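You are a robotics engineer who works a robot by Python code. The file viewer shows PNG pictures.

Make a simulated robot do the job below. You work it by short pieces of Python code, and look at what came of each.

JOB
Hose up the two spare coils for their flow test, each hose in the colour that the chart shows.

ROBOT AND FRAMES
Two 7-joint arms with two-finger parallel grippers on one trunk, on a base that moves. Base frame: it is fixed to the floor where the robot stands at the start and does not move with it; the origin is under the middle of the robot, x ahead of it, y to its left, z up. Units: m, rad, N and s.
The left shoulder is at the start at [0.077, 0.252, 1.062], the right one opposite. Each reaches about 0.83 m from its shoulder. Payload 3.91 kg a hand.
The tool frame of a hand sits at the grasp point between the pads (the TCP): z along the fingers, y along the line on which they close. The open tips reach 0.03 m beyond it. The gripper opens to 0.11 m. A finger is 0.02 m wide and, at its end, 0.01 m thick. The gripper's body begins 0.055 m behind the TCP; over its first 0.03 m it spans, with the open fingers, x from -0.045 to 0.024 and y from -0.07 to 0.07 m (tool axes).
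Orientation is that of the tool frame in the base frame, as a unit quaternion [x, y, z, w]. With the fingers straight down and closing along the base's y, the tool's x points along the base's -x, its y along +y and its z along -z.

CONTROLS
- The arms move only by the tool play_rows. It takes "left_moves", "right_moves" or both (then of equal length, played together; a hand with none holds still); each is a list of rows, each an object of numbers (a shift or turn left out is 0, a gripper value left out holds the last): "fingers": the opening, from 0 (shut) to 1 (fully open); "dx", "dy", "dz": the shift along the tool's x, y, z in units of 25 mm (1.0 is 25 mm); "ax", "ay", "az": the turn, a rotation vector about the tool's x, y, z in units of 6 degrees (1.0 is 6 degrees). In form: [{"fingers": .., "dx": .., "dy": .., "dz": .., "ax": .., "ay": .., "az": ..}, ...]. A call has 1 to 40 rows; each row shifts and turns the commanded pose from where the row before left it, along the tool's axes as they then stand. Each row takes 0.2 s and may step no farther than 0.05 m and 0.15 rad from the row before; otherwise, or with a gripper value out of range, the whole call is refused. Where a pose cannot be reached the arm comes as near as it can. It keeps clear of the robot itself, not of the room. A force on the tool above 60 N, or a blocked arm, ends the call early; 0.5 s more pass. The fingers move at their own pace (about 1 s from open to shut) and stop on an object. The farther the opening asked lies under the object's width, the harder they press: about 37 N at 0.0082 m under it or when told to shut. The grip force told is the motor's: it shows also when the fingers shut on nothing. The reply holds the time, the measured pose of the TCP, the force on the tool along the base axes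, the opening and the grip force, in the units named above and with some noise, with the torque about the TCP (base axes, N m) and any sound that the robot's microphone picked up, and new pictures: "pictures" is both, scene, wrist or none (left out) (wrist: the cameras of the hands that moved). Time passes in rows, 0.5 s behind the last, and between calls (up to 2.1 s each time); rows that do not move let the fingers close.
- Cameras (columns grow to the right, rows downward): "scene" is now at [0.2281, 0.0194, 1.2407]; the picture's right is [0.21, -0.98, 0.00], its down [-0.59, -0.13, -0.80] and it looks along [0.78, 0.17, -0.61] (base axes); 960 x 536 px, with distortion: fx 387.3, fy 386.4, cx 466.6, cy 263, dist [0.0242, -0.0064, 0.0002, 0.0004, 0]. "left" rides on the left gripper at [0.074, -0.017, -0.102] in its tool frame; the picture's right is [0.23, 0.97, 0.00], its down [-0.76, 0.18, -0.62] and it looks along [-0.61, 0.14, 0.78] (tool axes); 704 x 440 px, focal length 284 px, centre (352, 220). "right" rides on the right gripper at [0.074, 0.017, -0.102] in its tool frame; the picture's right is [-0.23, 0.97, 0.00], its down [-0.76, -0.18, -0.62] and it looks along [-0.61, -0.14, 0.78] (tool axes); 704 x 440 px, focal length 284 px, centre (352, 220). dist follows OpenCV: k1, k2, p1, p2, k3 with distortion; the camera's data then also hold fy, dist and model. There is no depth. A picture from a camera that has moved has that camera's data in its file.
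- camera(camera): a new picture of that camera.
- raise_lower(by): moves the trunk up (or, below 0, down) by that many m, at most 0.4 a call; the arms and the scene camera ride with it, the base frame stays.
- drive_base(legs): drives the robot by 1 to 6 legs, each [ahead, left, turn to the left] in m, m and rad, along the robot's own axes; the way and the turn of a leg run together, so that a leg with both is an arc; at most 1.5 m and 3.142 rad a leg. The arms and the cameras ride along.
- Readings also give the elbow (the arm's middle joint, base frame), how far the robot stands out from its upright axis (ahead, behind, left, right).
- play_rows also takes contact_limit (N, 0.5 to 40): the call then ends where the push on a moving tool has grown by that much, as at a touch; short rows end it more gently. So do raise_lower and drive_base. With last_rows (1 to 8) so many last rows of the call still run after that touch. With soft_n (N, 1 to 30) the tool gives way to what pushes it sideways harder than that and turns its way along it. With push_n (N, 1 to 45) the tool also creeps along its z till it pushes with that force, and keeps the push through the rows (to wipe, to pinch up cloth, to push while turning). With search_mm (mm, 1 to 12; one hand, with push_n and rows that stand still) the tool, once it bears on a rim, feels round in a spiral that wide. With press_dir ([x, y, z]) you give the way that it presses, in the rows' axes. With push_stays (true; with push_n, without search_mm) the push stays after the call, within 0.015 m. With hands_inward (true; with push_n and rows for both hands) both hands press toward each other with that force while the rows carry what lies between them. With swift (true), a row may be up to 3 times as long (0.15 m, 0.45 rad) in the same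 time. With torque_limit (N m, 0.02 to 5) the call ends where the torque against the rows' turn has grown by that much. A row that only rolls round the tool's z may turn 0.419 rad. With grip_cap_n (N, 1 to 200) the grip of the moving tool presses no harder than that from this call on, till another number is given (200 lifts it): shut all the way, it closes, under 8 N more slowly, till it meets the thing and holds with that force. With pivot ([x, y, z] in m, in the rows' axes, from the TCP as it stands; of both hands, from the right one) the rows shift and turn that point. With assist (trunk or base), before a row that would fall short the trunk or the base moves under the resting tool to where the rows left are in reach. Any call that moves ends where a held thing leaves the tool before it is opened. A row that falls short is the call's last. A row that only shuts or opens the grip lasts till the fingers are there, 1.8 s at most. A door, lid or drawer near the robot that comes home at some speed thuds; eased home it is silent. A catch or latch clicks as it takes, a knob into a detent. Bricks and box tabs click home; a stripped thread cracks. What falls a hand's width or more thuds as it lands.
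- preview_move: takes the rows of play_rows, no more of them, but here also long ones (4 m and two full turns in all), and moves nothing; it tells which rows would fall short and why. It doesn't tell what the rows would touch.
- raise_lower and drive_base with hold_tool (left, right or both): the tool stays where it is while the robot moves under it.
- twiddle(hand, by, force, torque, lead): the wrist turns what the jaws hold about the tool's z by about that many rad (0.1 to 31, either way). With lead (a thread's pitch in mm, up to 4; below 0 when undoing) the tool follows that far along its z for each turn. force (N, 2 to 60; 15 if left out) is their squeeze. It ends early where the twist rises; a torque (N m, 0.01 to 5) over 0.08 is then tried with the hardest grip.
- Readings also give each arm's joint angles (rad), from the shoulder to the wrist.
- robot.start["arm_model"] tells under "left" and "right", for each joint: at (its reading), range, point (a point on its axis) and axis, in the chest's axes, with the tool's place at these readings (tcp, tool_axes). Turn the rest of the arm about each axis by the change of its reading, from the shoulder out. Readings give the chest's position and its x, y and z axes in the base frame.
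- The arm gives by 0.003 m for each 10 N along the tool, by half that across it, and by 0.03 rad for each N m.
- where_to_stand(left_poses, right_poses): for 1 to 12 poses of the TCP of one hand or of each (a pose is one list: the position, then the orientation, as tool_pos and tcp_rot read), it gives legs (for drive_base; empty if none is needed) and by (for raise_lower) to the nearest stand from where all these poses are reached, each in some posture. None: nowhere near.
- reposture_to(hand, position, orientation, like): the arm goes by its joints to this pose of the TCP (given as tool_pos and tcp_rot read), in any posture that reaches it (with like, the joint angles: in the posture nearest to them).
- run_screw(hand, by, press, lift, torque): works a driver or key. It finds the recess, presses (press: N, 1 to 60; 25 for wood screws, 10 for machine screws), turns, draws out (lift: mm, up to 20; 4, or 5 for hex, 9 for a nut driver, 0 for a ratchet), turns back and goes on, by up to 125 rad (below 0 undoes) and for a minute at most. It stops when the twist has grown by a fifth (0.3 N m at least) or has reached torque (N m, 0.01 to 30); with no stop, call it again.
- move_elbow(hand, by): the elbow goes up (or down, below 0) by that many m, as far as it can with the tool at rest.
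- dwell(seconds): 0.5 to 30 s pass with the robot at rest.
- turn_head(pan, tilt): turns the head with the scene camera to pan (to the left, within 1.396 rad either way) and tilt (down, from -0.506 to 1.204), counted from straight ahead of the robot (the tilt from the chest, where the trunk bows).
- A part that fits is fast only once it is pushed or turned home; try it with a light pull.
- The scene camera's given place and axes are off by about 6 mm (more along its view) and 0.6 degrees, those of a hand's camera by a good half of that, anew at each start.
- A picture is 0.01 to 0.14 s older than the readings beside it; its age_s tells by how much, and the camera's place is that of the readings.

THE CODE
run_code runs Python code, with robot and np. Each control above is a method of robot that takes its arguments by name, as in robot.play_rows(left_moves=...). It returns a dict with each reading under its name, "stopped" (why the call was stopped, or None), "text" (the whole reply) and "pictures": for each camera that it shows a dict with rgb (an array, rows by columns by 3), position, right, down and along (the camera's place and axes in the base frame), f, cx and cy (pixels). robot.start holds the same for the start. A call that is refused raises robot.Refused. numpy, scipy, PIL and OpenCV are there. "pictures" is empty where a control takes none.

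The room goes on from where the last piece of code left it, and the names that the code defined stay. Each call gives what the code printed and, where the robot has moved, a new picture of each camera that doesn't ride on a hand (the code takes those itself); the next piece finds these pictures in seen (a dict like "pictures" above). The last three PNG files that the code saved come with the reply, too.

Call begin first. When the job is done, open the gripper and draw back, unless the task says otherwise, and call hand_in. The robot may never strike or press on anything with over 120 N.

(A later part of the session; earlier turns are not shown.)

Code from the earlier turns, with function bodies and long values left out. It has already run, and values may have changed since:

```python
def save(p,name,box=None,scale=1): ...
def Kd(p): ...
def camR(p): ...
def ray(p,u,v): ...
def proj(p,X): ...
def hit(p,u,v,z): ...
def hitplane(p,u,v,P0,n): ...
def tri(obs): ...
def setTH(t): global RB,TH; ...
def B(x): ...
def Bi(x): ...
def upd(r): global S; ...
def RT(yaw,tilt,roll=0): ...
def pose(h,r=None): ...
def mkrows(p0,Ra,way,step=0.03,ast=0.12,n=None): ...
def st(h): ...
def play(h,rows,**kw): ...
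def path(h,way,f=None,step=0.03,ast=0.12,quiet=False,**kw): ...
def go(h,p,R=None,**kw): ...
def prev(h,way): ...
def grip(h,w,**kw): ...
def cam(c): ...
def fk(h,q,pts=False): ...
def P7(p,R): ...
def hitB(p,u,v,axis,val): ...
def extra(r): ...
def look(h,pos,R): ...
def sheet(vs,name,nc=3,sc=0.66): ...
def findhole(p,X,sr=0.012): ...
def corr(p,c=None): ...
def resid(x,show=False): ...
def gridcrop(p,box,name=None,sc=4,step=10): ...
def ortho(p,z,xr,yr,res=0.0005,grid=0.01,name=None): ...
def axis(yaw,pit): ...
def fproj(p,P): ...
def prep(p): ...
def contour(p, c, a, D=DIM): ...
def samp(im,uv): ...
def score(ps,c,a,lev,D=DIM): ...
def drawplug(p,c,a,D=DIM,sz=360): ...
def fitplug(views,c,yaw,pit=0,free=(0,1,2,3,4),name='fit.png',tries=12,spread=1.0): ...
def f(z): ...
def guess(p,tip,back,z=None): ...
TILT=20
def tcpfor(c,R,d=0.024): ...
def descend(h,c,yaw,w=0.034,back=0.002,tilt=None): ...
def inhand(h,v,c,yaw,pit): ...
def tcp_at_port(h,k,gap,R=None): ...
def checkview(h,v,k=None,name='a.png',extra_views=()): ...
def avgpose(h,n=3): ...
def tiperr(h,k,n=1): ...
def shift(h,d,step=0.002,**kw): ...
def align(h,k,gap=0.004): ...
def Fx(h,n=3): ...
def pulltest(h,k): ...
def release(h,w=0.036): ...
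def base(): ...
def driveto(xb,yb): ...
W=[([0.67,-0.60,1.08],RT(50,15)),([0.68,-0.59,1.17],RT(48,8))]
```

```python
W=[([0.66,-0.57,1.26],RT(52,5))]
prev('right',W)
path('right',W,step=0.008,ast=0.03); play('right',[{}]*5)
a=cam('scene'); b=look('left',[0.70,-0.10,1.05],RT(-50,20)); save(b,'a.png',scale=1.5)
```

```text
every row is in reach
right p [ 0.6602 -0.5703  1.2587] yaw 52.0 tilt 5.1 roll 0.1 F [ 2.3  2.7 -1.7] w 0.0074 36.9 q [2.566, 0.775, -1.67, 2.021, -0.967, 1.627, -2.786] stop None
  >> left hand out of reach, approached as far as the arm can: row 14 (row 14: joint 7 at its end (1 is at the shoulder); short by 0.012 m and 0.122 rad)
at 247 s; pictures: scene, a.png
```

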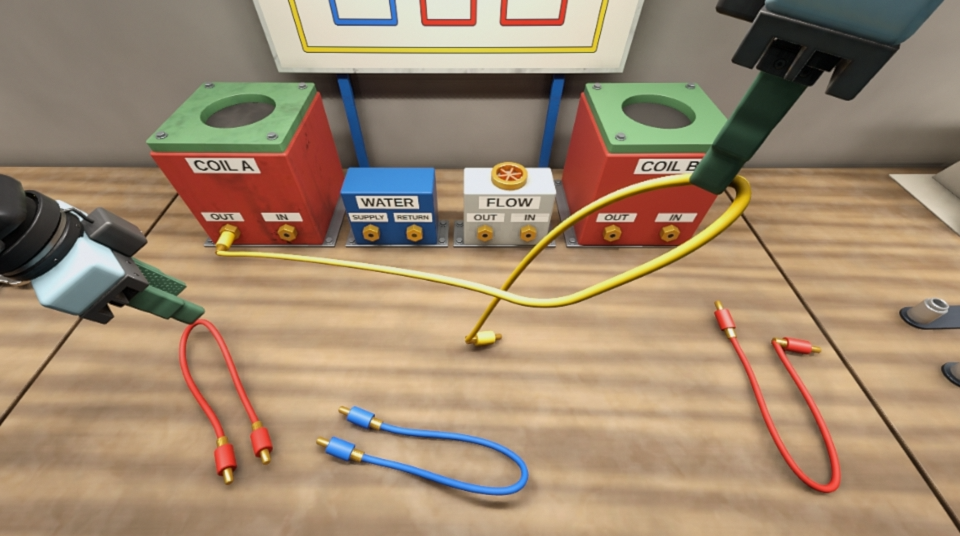

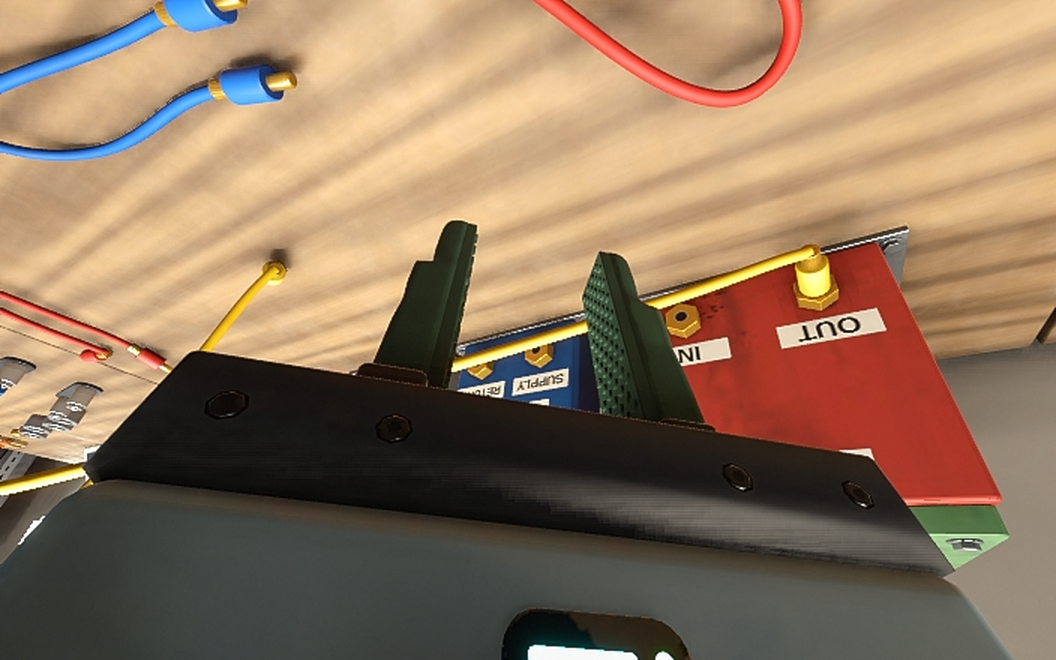

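```python
go('left',[0.66,-0.05,1.10],RT(0,10))
W=[([0.66,-0.62,1.14],RT(45,8)),([0.665,-0.66,1.0],RT(42,12)),([0.67,-0.68,0.92],RT(42,15))]
prev('right',W)
path('right',W,step=0.008,ast=0.03); play('right',[{}]*3)
```

```text
left p [ 0.6611 -0.0487  1.0994] yaw 0.3 tilt 10.3 roll 0.2 F [-0.1 -0.4  0.1] w 0.0402 0.1 q [1.983, 1.4, -1.47, 2.313, -1.543, 1.62, -2.227] stop None
every row is in reach
right p [ 0.6709 -0.677   0.9209] yaw 41.9 tilt 15.1 roll -0.1 F [ 1.1  2.7 -1.2] w 0.0074 36.9 q [1.965, 1.192, -2.135, 2.276, -1.967, 0.958, -2.691] stop None
at 260 s; pictures: scene
```

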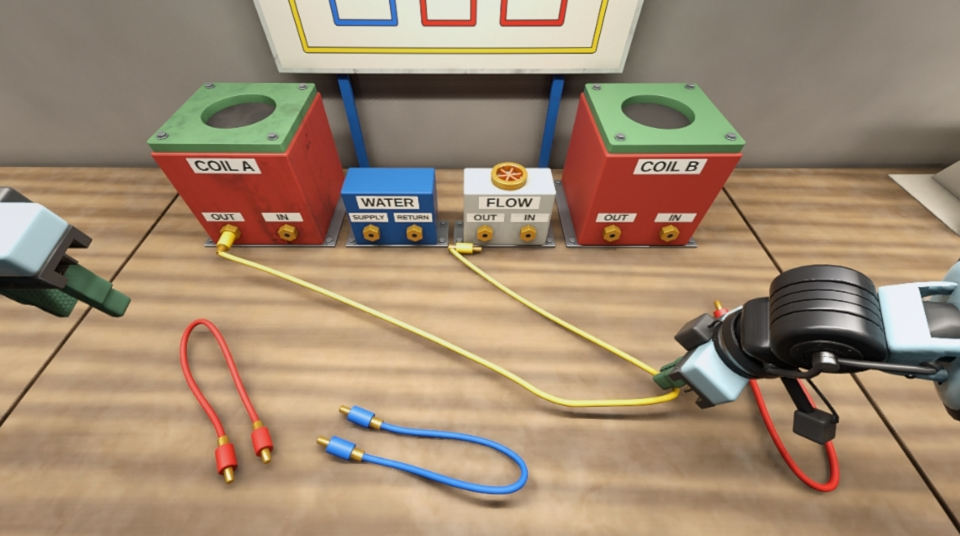

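```python
W=[([0.64,-0.67,0.915],RT(57,15))]
prev('right',W)
path('right',W,step=0.004,ast=0.02); play('right',[{}]*5)
s=cam('scene'); ortho(s,0.868,(0.6,1.0),(-0.7,-0.15),0.0005,0.05,'b.png');
```

```text
every row is in reach
right p [ 0.6383 -0.6704  0.916 ] yaw 56.5 tilt 15.2 roll 0.0 F [2.5 3.9 0.3] w 0.0074 36.7 q [1.953, 1.234, -2.161, 2.337, -1.955, 0.939, -2.943] stop None
at 264 s; pictures: scene, b.png
```

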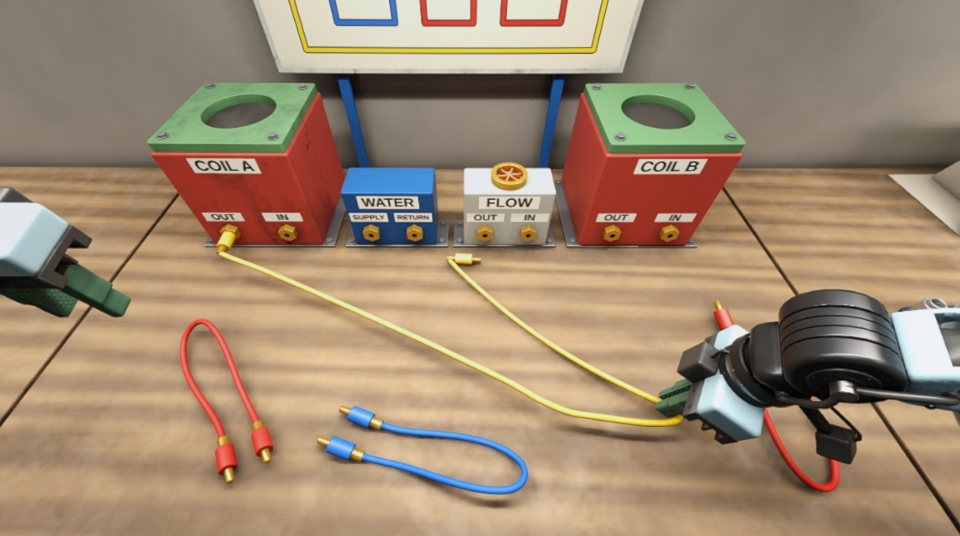

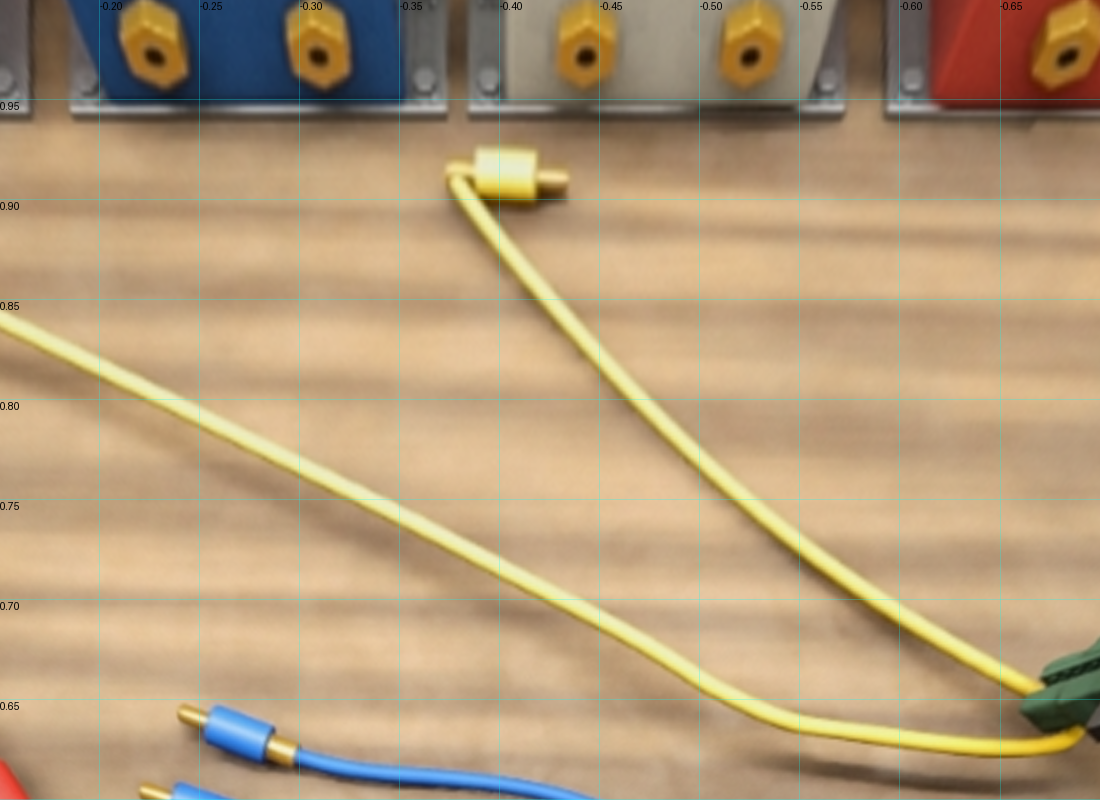

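```python
go('right',[0.645,-0.655,0.915],RT(56,15),step=0.005)
R=RT(33,20); c=np.array([0.866,-0.412,0.8645])
W=[([0.78,-0.3,1.06],RT(20,20)),(tcpfor(c,R,0.03)+[-0.005,0,0.06],R)]
prev('left',W); path('left',W,f=0.03); play('left',[{}]*2)
v=cam('left'); save(v,'a.png',scale=1.5)
ortho(v,0.867,(0.78,0.96),(-0.50,-0.32),0.0003,0.01,'b.png');
```

```text
right p [ 0.6461 -0.6559  0.9146] yaw 56.2 tilt 14.8 roll 0.2 F [ 1.8  2.  -0.6] w 0.0074 37.4 q [1.936, 1.169, -2.142, 2.32, -1.96, 0.944, -2.885] stop None
every row is in reach
left p [ 0.8515 -0.42    0.9548] yaw 33.2 tilt 19.7 roll -0.2 F [-0.4  0.5 -0.4] w 0.03 0.0 q [1.756, 0.002, -1.702, 1.225, -1.958, 1.501, -1.292] stop None
at 270 s; pictures: scene, a.png, b.png
```

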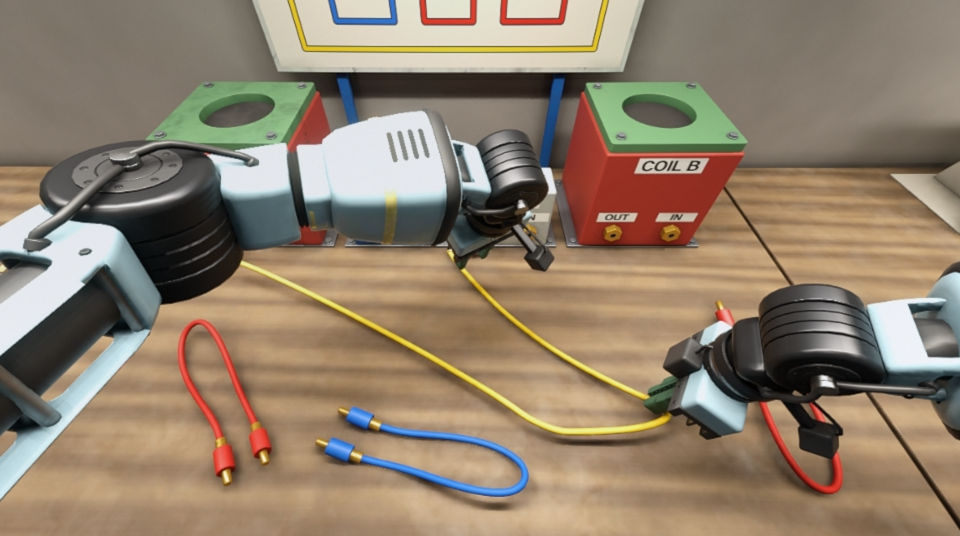

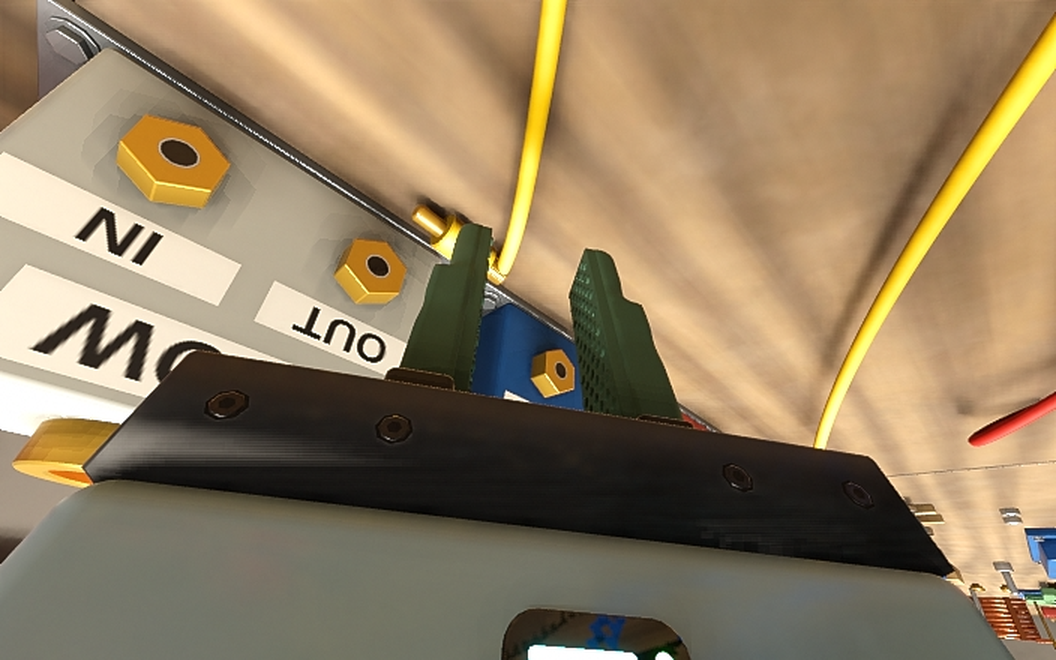

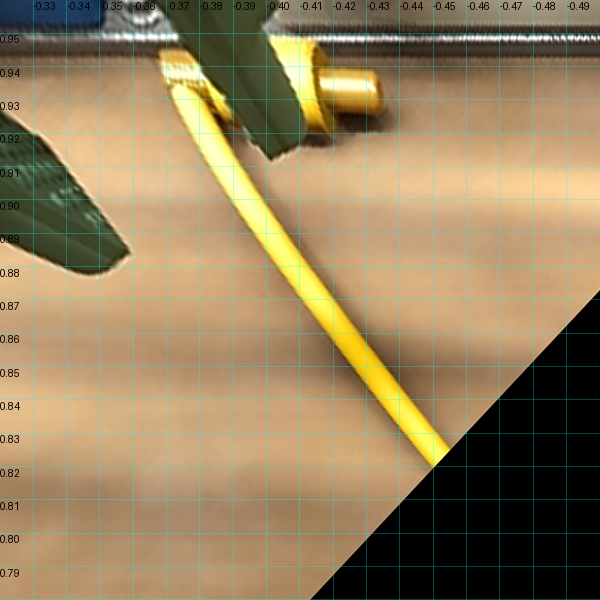

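```python
R=RT(45,8); c=np.array([0.768,-0.503,0.868])
W=[(tcpfor(c,R,0.03)+[0.005,0.005,0.07],R)]
prev('left',W); path('left',W,f=0.035,step=0.012); play('left',[{}]*2)
v=cam('left'); vr=cam('right'); sheet([v,vr],'a.png',2,1)
sheet([ortho(q,0.868,(0.68,0.86),(-0.60,-0.42),0.0003,0.01) for q in(v,s,vr)],'b.png',3,0.8)
```

```text
every row is in reach
left p [ 0.7682 -0.5007  0.9668] yaw 45.0 tilt 8.1 roll 0.3 F [ 0.9  0.2 -1. ] w 0.035 0.0 q [1.717, -0.143, -1.593, 1.222, -1.817, 1.604, -0.99] stop None
at 273 s; pictures: scene, a.png, b.png
```

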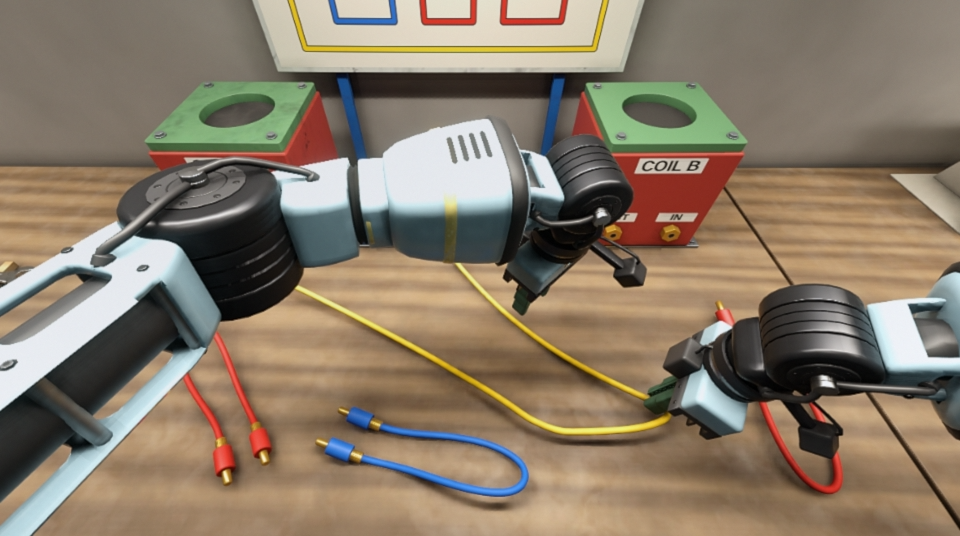

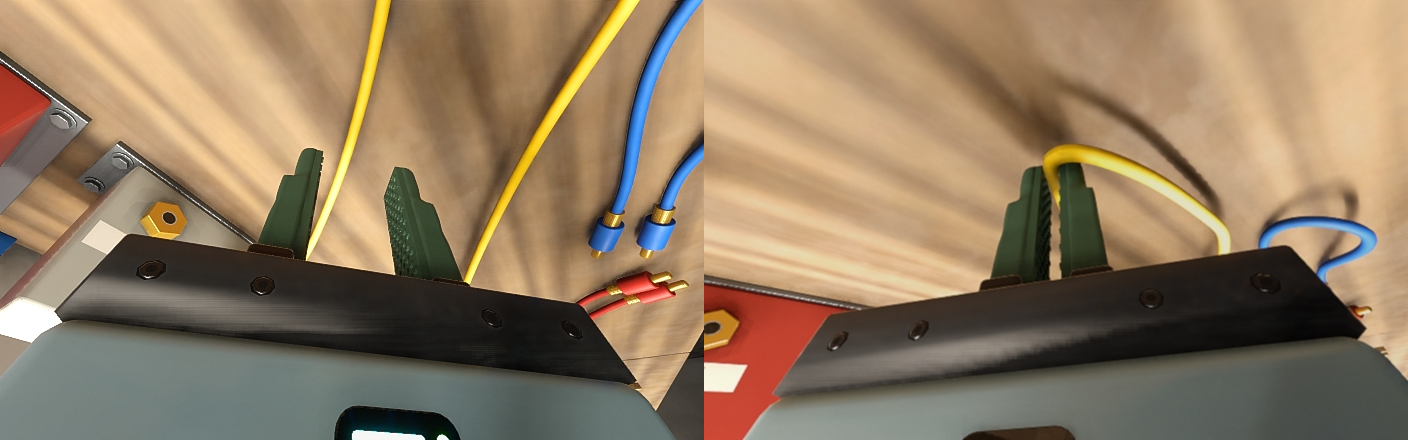

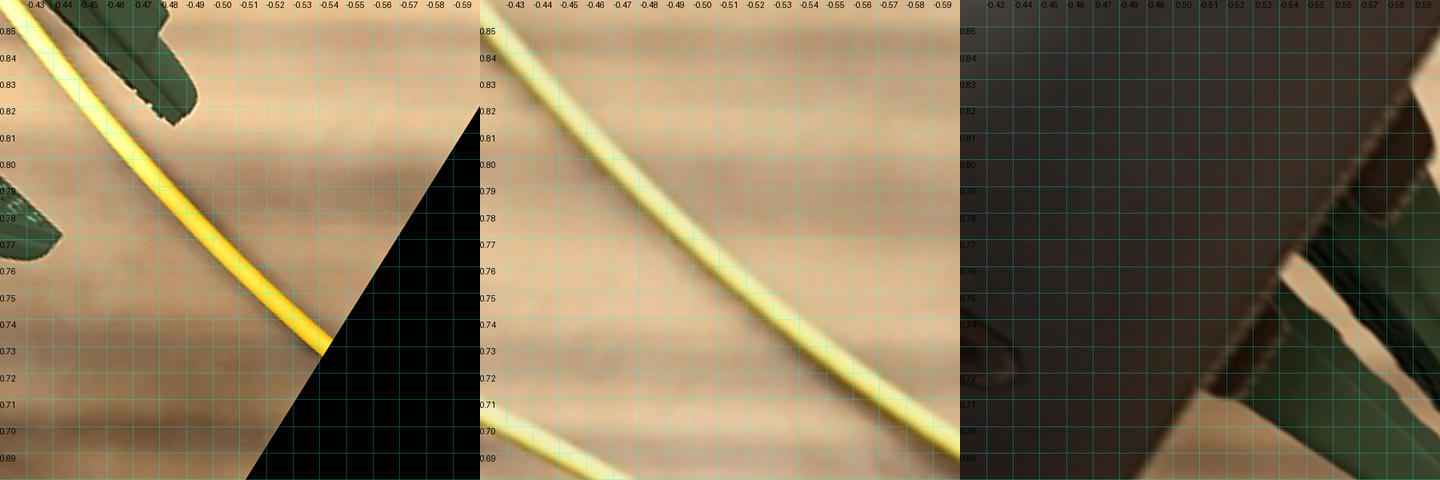

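```python
R=RT(47,10); c=np.array([0.768,-0.502,0.8645]); t=tcpfor(c,R,0.0275); t[2]=0.8915
go('left',t+[0,0,0.015],R,f=0.028,step=0.01)
go('left',t+[0,0,-0.006],R,step=0.002,contact_limit=3)
shift('left',[0,0,0.0005])
grip('left',0.002)
go('right',[0.65,-0.64,0.90],RT(56,15),step=0.005)
grip('right',0.04)
path('right',[([0.645,-0.66,0.98],RT(50,15)),([0.66,-0.85,1.10],RT(0,10))],step=0.015)
```

```text
left p [ 0.7636 -0.5047  0.9067] yaw 47.0 tilt 9.8 roll 0.1 F [-0.2  0.4  0.7] w 0.0279 0.1 q [1.632, -0.182, -1.677, 1.159, -1.892, 1.525, -0.946] stop None
  >> stopped in row 10 (left hand): the force on the tool changed by as much as was asked; the commanded pose now lies on the row's line, as far along as the tool got
left p [ 0.7667 -0.5049  0.8899] yaw 47.0 tilt 9.8 roll -0.0 F [0.3 0.4 0.4] w 0.0279 0.1 q [1.607, -0.192, -1.695, 1.124, -1.906, 1.497, -0.96] stop stopped in row 10 (left hand): the force on the tool changed by as much as was asked; the commanded pose now lies on the row's line, as far along as the tool got
left p [ 0.7668 -0.5053  0.89  ] yaw 46.9 tilt 10.2 roll -0.2 F [0.3 0.3 0.8] w 0.0073 36.5 q [1.609, -0.194, -1.696, 1.126, -1.909, 1.497, -0.956] stop None
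right p [ 0.6487 -0.6424  0.8979] yaw 56.0 tilt 14.2 roll 0.1 F [-4.1 -4.5  0.4] w 0.0074 36.9 q [1.922, 1.101, -2.161, 2.3, -2.007, 0.923, -2.812] stop None
right p [ 0.6511 -0.6391  0.8991] yaw 56.0 tilt 14.9 roll 0.1 F [-0.1  0.2  0.4] w 0.0402 0.0 q [1.92, 1.1, -2.157, 2.3, -2.014, 0.915, -2.805] stop None
right p [ 0.6569 -0.8529  1.0992] yaw 0.0 tilt 10.2 roll 0.0 F [0.4 0.2 0.1] w 0.0402 0.0 q [2.271, 1.618, -1.745, 2.169, -1.546, 1.627, -2.588] stop None
at 286 s; pictures: scene
```

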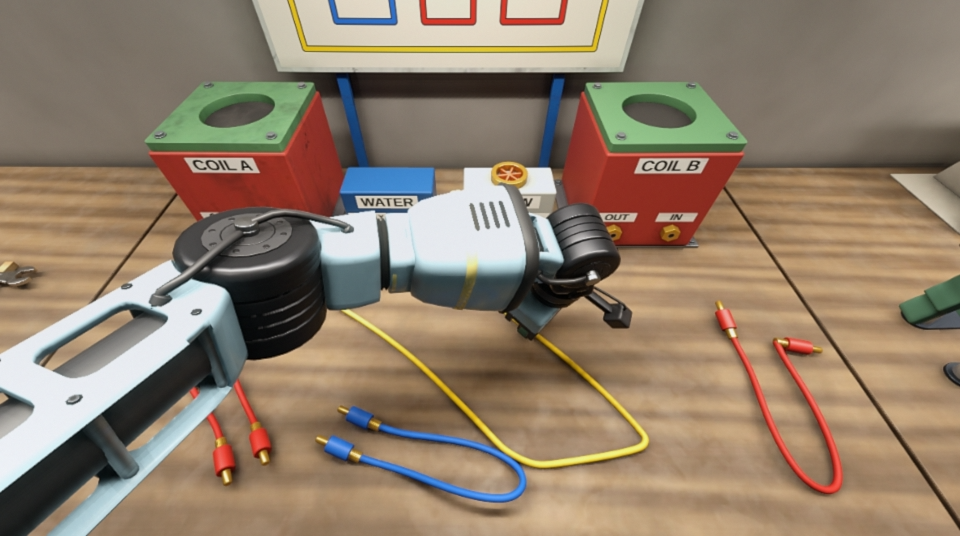

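```python
W=[([0.75,-0.51,0.975],RT(50,30))]
prev('left',W); path('left',W,step=0.006,ast=0.03); play('left',[{}]*5)
W=[([0.80,-0.80,1.03],RT(35,20))]
prev('right',W); path('right',W,f=0.11)
vr=cam('right'); vl=cam('left'); sheet([vl,vr],'a.png',2,1)
```

```text
every row is in reach
left p [ 0.7485 -0.51    0.9759] yaw 49.9 tilt 29.8 roll -0.3 F [-0.2 -0.1 -0.8] w 0.0073 37.4 q [1.749, -0.311, -1.7, 1.203, -1.993, 1.824, -0.77] stop None
right hand would fall short: row 3 (row 3: joint 7 at its end (1 is at the shoulder); short by 0.046 m and 0.175 rad; another posture of the arm reaches the last pose; with assist the robot looks for a place from which the rows are in reach)
  >> right hand out of reach, approached as far as the arm can: row 5 (row 5: joint 7 at its end (1 is at the shoulder); short by 0.019 m and 0.07 rad)
right p [ 0.7593 -0.8127  1.0491] yaw 24.8 tilt 17.3 roll 0.5 F [-0.6 -0.4  0.5] w 0.1101 0.0 q [2.1, 1.382, -1.78, 1.941, -1.555, 1.271, -3.012] stop None
at 293 s; pictures: scene, a.png
```

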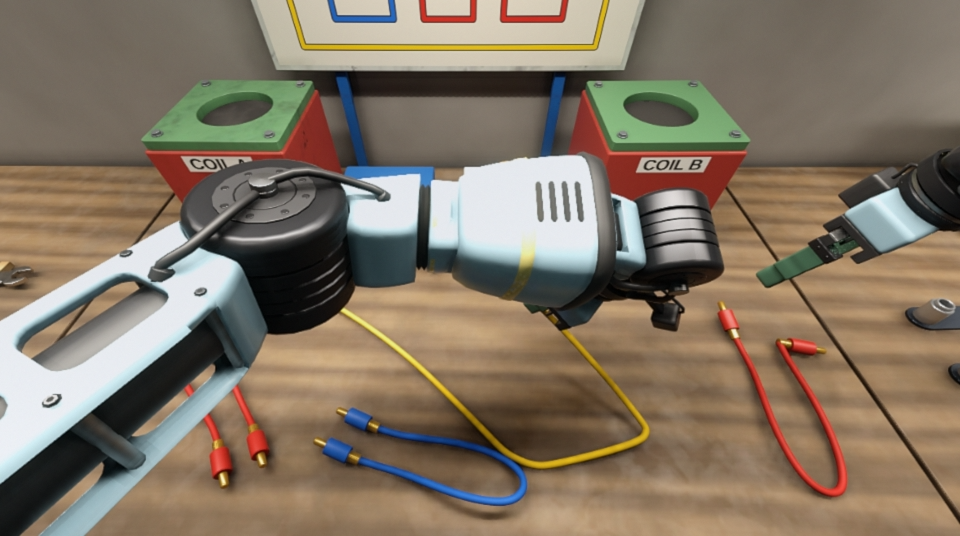

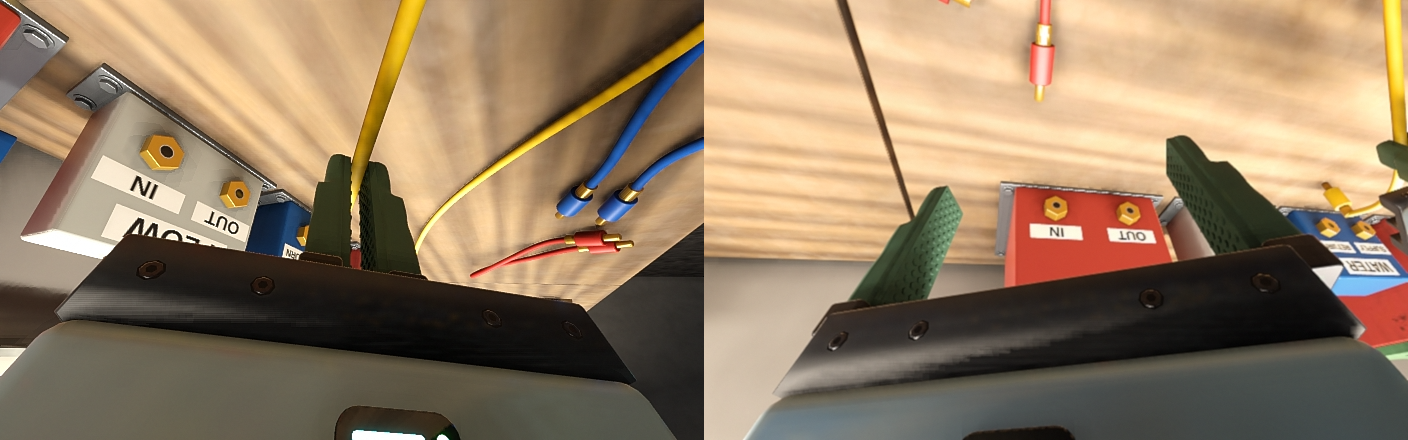

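```python
gridcrop(vr,(580,140,704,260),'a.png',7)
print(hitB(corr(vr),623,183,2,0.863), hitB(corr(vr),643,213,2,0.925))
```

```text
[ 0.888 -0.348  0.863] [ 0.8828 -0.3684  0.925 ]
at 293 s; pictures: a.png
```

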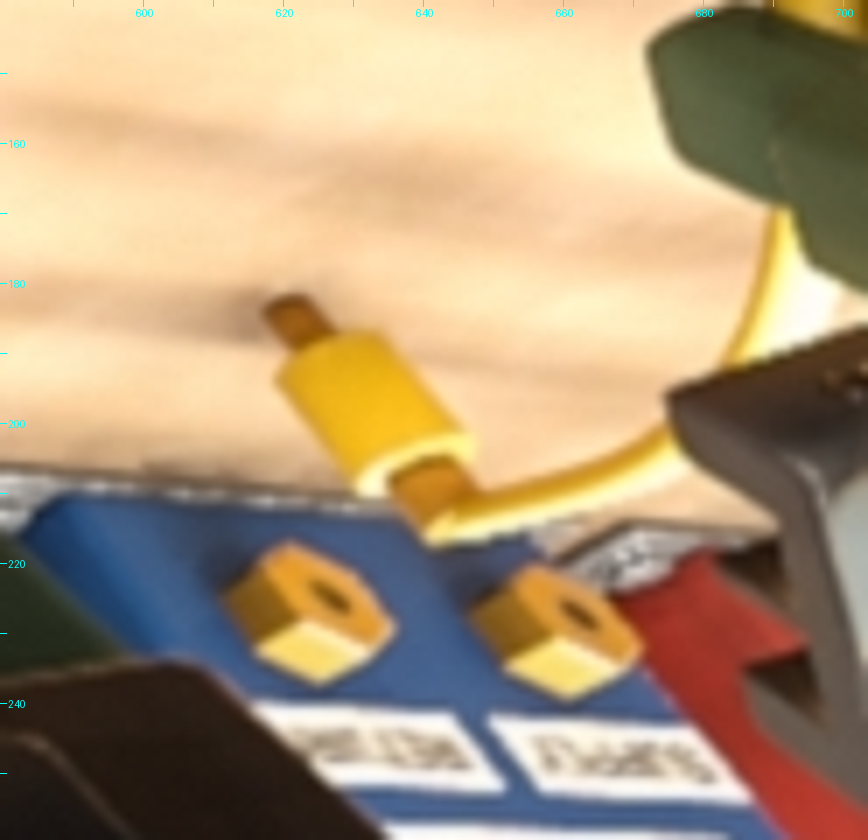

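```python
W=[([0.748,-0.51,0.962],RT(50,30)),([0.725,-0.515,0.945],RT(55,26))]
path('left',W,step=0.004,ast=0.02); a=cam('right')
W=[([0.712,-0.515,0.915],RT(58,17)),([0.71,-0.515,0.894],RT(58,10))]
path('left',W,step=0.004,ast=0.02); b=cam('right'); vl=cam('left')
sheet([gridcrop(a,(520,100,704,260)),gridcrop(b,(520,100,704,260))],'a.png',2,1); save(vl,'b.png')
```

```text
left p [ 0.7236 -0.5119  0.9447] yaw 55.4 tilt 26.1 roll -0.1 F [ 1.1  0.9 -1.2] w 0.0073 37.1 q [1.665, -0.305, -1.669, 1.232, -2.012, 1.841, -0.648] stop None
left p [ 0.7098 -0.5174  0.894 ] yaw 57.6 tilt 9.9 roll 0.4 F [1.3 0.5 0.4] w 0.0073 37.2 q [1.538, -0.19, -1.613, 1.293, -1.99, 1.648, -0.637] stop None
at 300 s; pictures: scene, a.png, b.png
```

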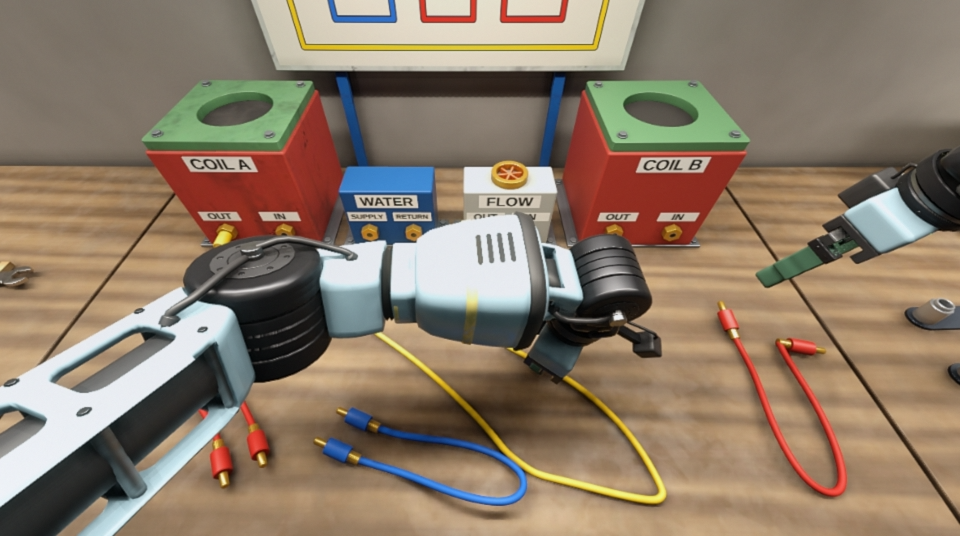

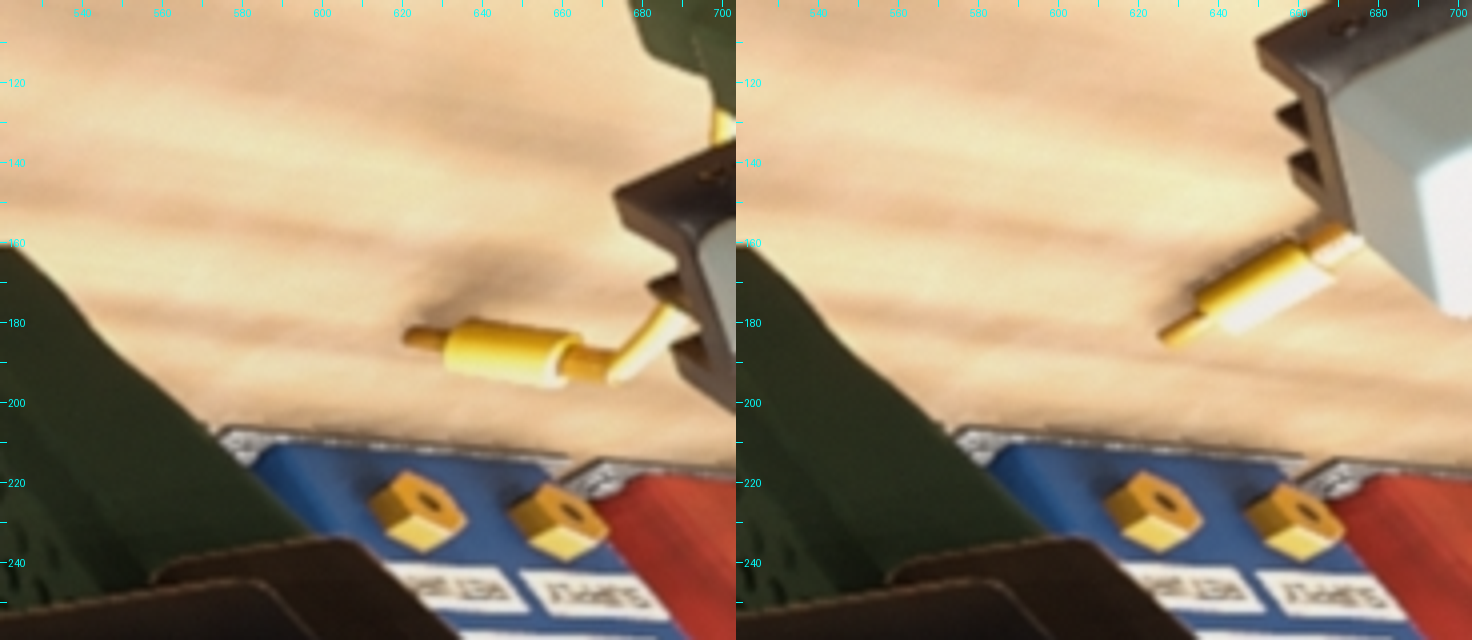

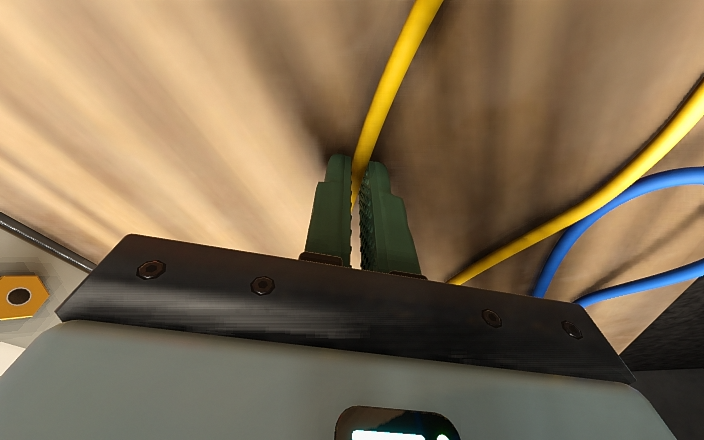

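```python
grip('left',0.015); grip('left',0.05)
path('left',[([0.71,-0.51,0.98],RT(50,10)),([0.68,-0.10,1.10],RT(0,10))],step=0.02)
s=cam('scene'); ortho(s,0.868,(0.47,1.0),(-0.95,0.1),0.001,0.05,'b.png');
```

```text
left p [ 0.7096 -0.5178  0.8946] yaw 57.5 tilt 10.1 roll 0.2 F [ 1.1  0.7 -0.1] w 0.015 0.1 q [1.538, -0.195, -1.613, 1.29, -1.988, 1.648, -0.637] stop None
left p [ 0.7097 -0.5177  0.8946] yaw 57.6 tilt 9.9 roll 0.2 F [ 0.2 -0.5  0.1] w 0.0502 0.0 q [1.538, -0.195, -1.613, 1.29, -1.988, 1.648, -0.639] stop None
left p [ 0.6799 -0.0998  1.1007] yaw 0.1 tilt 10.1 roll -0.1 F [-0.4  0.3  0.5] w 0.0502 0.0 q [1.84, 1.215, -1.307, 2.292, -1.567, 1.676, -2.075] stop None
at 307 s; pictures: scene, b.png
```

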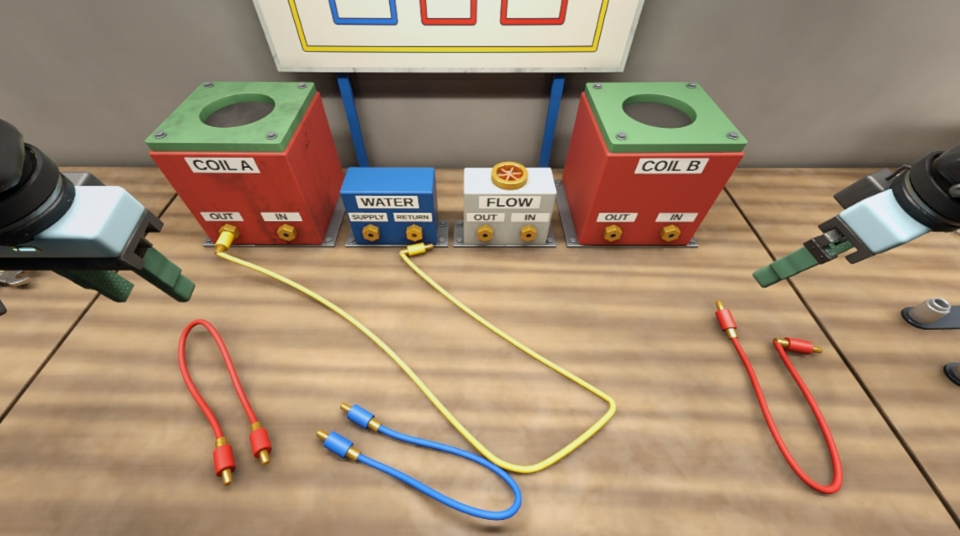

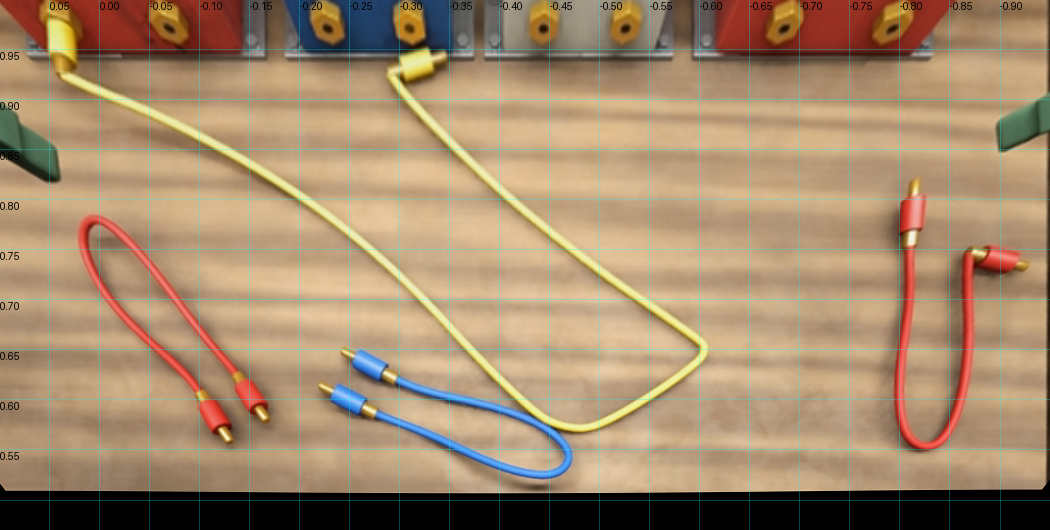

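```python
R=RT(48,10); c=np.array([0.775,-0.443,0.868])
W=[([0.76,-0.6,1.06],RT(25,10)),(tcpfor(c,R,0.03)+[0.0,0.0,0.07],R)]
prev('right',W); path('right',W,f=0.035,step=0.02); play('right',[{}]*2)
v=cam('right')
sheet([ortho(q,0.8645,(0.68,0.86),(-0.54,-0.36),0.0003,0.01) for q in(v,s)],'b.png',2,1)
```

```text
every row is in reach
right p [ 0.7739 -0.4451  0.9676] yaw 47.9 tilt 9.7 roll -0.2 F [ 0.3 -0.2 -0.4] w 0.0347 0.1 q [1.85, 0.405, -1.754, 1.751, -1.703, 1.244, -2.601] stop None
at 312 s; pictures: scene, b.png
```

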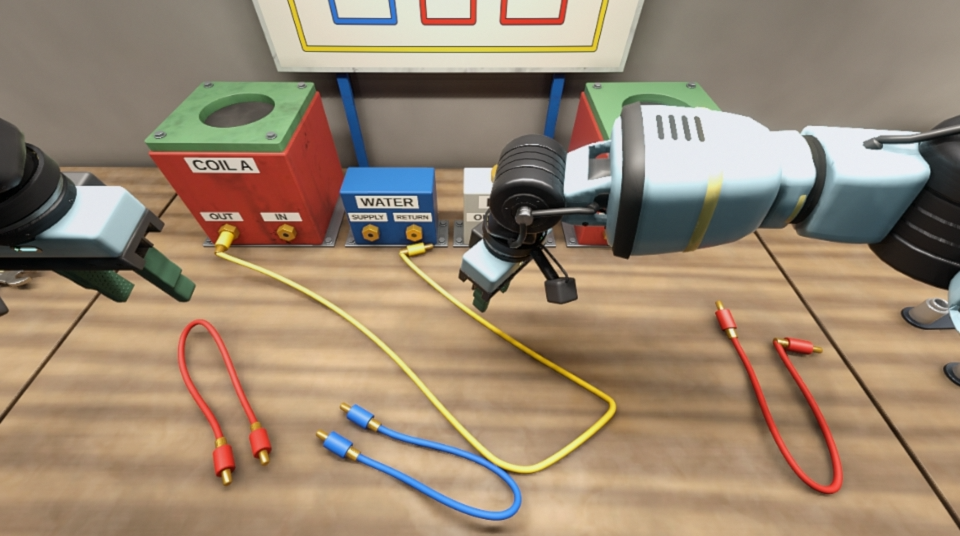

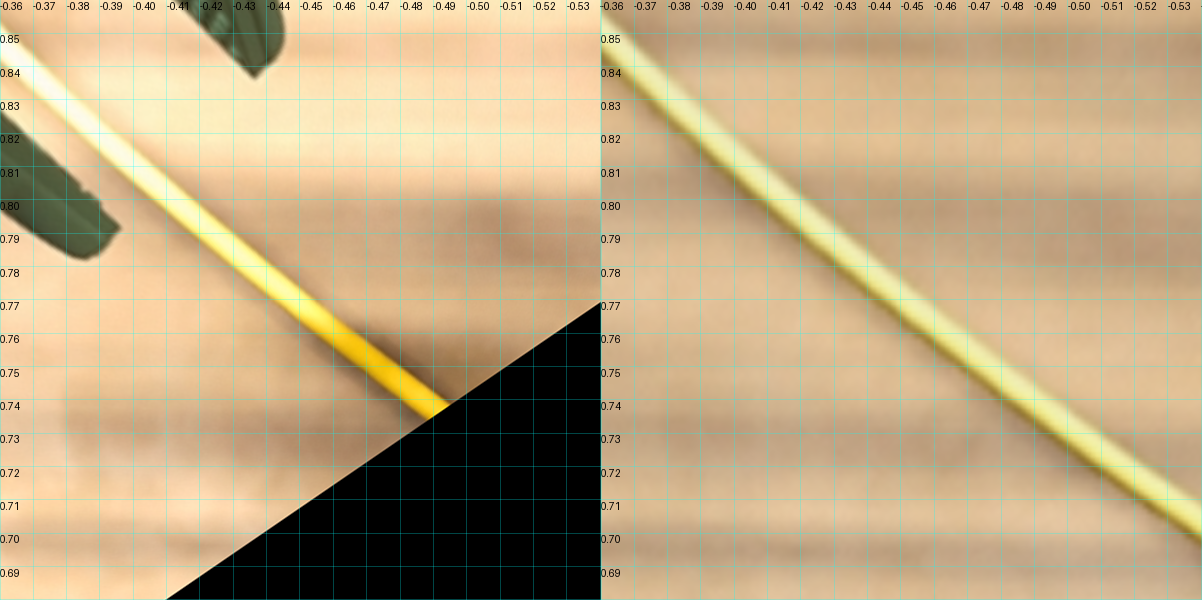

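```python
R=RT(51,10); c=np.array([0.774,-0.443,0.8645]); t=tcpfor(c,R,0.0275); t[2]=0.8915
go('right',t+[0,0,0.015],R,f=0.028,step=0.01,quiet=True)
go('right',t+[0,0,-0.006],R,step=0.002,contact_limit=3)
shift('right',[0,0,0.0005])
grip('right',0.002)
W=[([0.755,-0.47,0.93],RT(51,18)),([0.745,-0.51,0.99],RT(50,30))]
prev('right',W); path('right',W,step=0.006,ast=0.03); play('right',[{}]*5)
save(cam('scene'),'a.png',(330,150,630,400),3)
```

```text
>> stopped in row 10 (right hand): the force on the tool changed by as much as was asked; the commanded pose now lies on the row's line, as far along as the tool got
right p [ 0.7712 -0.4441  0.8918] yaw 50.9 tilt 10.2 roll -0.3 F [ 0.9 -0.3 -0.1] w 0.0276 0.0 q [1.723, 0.382, -1.822, 1.684, -1.827, 1.131, -2.656] stop stopped in row 10 (right hand): the force on the tool changed by as much as was asked; the commanded pose now lies on the row's line, as far along as the tool got
right p [ 0.7713 -0.4451  0.8928] yaw 50.9 tilt 10.2 roll -0.3 F [-0.3 -0.3  0.5] w 0.0071 36.1 q [1.724, 0.382, -1.822, 1.686, -1.826, 1.133, -2.655] stop None
every row is in reach
right p [ 0.7458 -0.5115  0.9889] yaw 50.0 tilt 30.0 roll 0.1 F [-0.7  0.7 -1.3] w 0.0071 37.2 q [1.798, 0.81, -1.717, 2.143, -1.988, 0.976, -2.566] stop None
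at 323 s; pictures: scene, a.png
```

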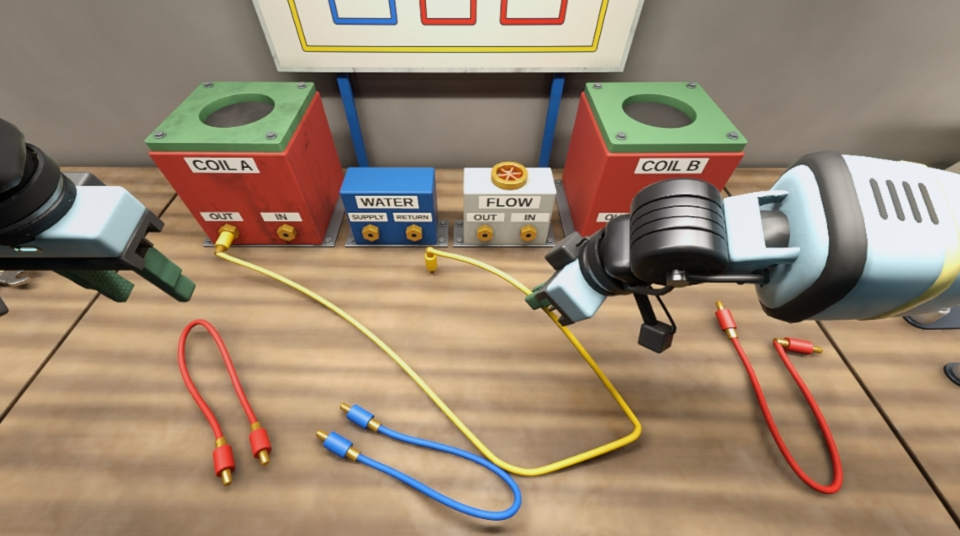

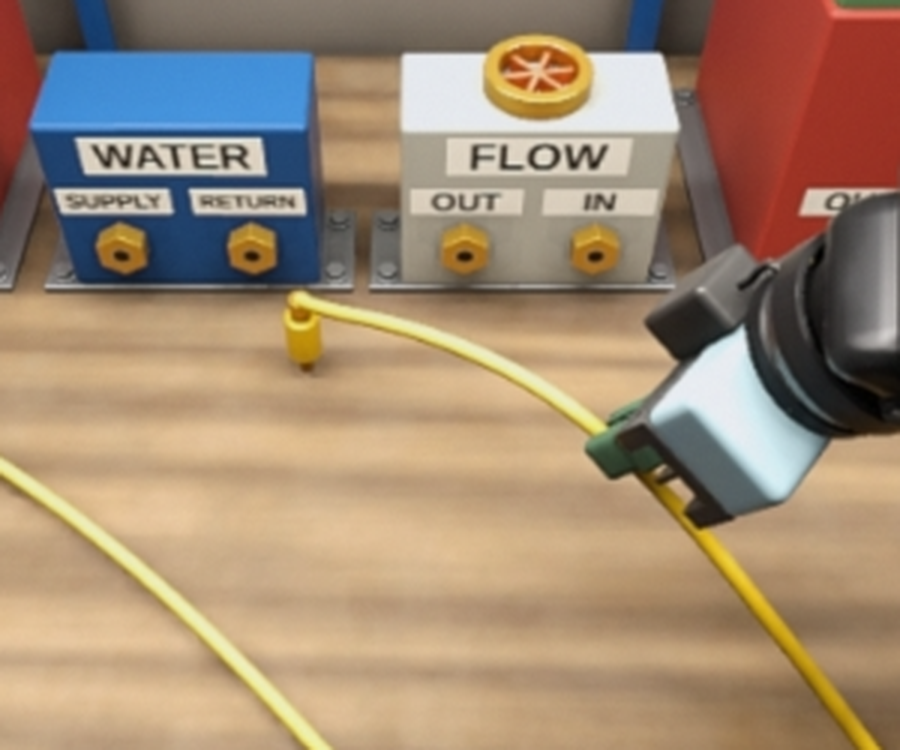

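```python
W=[([0.742,-0.512,0.975],RT(50,30)),([0.716,-0.53,0.952],RT(53,26)),([0.70,-0.535,0.918],RT(56,18)),([0.698,-0.535,0.895],RT(56,12))]
prev('right',W); path('right',W,step=0.004,ast=0.02); play('right',[{}]*3)
s=cam('scene'); ortho(s,0.871,(0.72,0.96),(-0.50,-0.22),0.0004,0.02,'b.png');
```

```text
every row is in reach
right p [ 0.6977 -0.5353  0.8947] yaw 56.0 tilt 12.0 roll -0.1 F [ 1.3  0.3 -0.1] w 0.0071 36.9 q [1.717, 0.726, -1.868, 2.086, -1.963, 1.101, -2.663] stop None
at 330 s; pictures: scene, b.png
```

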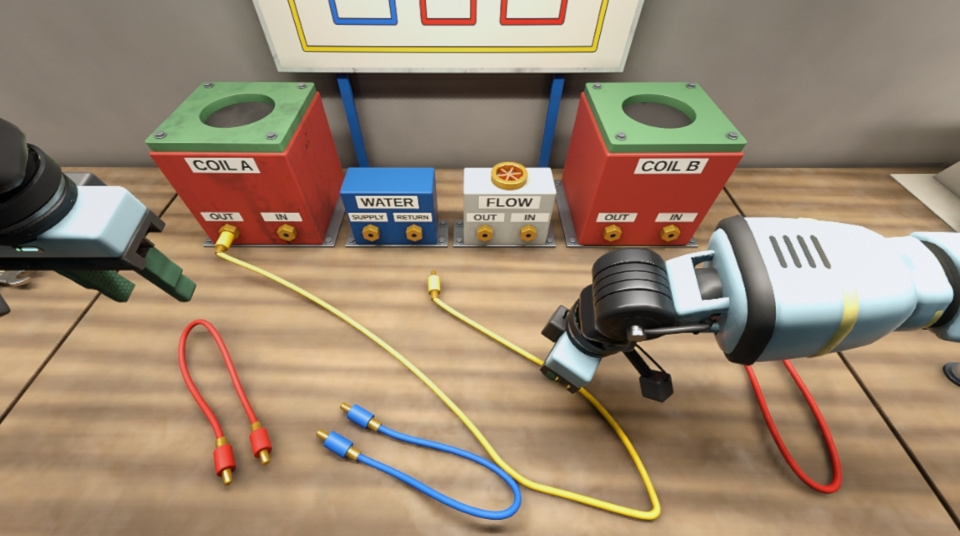

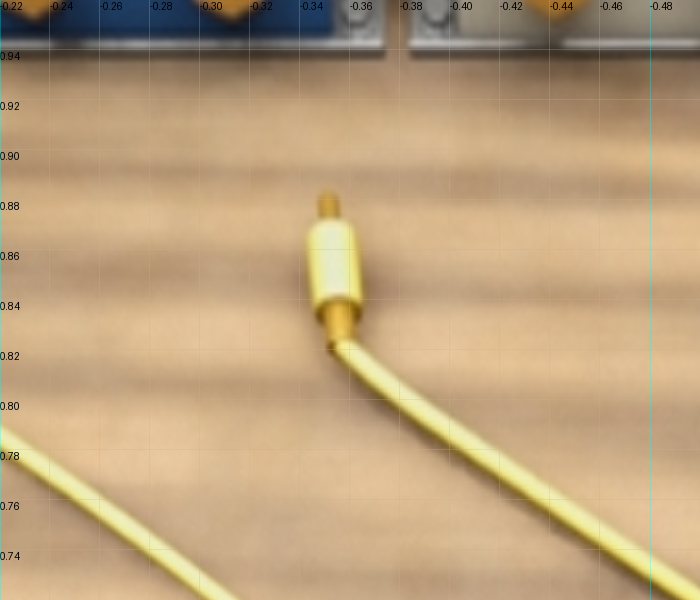

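```python
x=fitplug([s],[0.851,-0.354,0.871],5,free=(0,1,3),name=None,tries=3)
R=RT(x[3],TILT)
W=[([0.78,-0.25,1.05],RT(0,15)),(tcpfor(x[:3],R)+[0,0,0.06],R)]
prev('left',W); path('left',W,f=0.04,step=0.02); play('left',[{}]*2)
v1=cam('left'); save(v1,'a.png',scale=1.5)
x=fitplug([v1],x[:3],x[3],free=(0,1,3),name='b.png',tries=4)
x_=fitplug([v1,s],x[:3],x[3],name='c.png',tries=4)
```

```text
plug c [ 0.8502 -0.3539  0.871 ] yaw 4.6 pitch 0.0 score [4.7, 4.7, 4.7]
every row is in reach
left p [ 0.8429 -0.3548  0.9543] yaw 4.4 tilt 19.8 roll 0.1 F [-0.4 -0.6 -0.2] w 0.0402 0.0 q [1.679, 0.309, -1.59, 1.569, -2.082, 1.426, -1.763] stop None
plug c [ 0.852  -0.3541  0.871 ] yaw 5.3 pitch 0.0 score [5.23, 5.23, 5.23, 5.23]
plug c [ 0.8517 -0.3541  0.8717] yaw 5.2 pitch 0.5 score [4.93, 4.93, 4.93, 4.92]
at 335 s; pictures: scene, a.png, b.png, c.png
```

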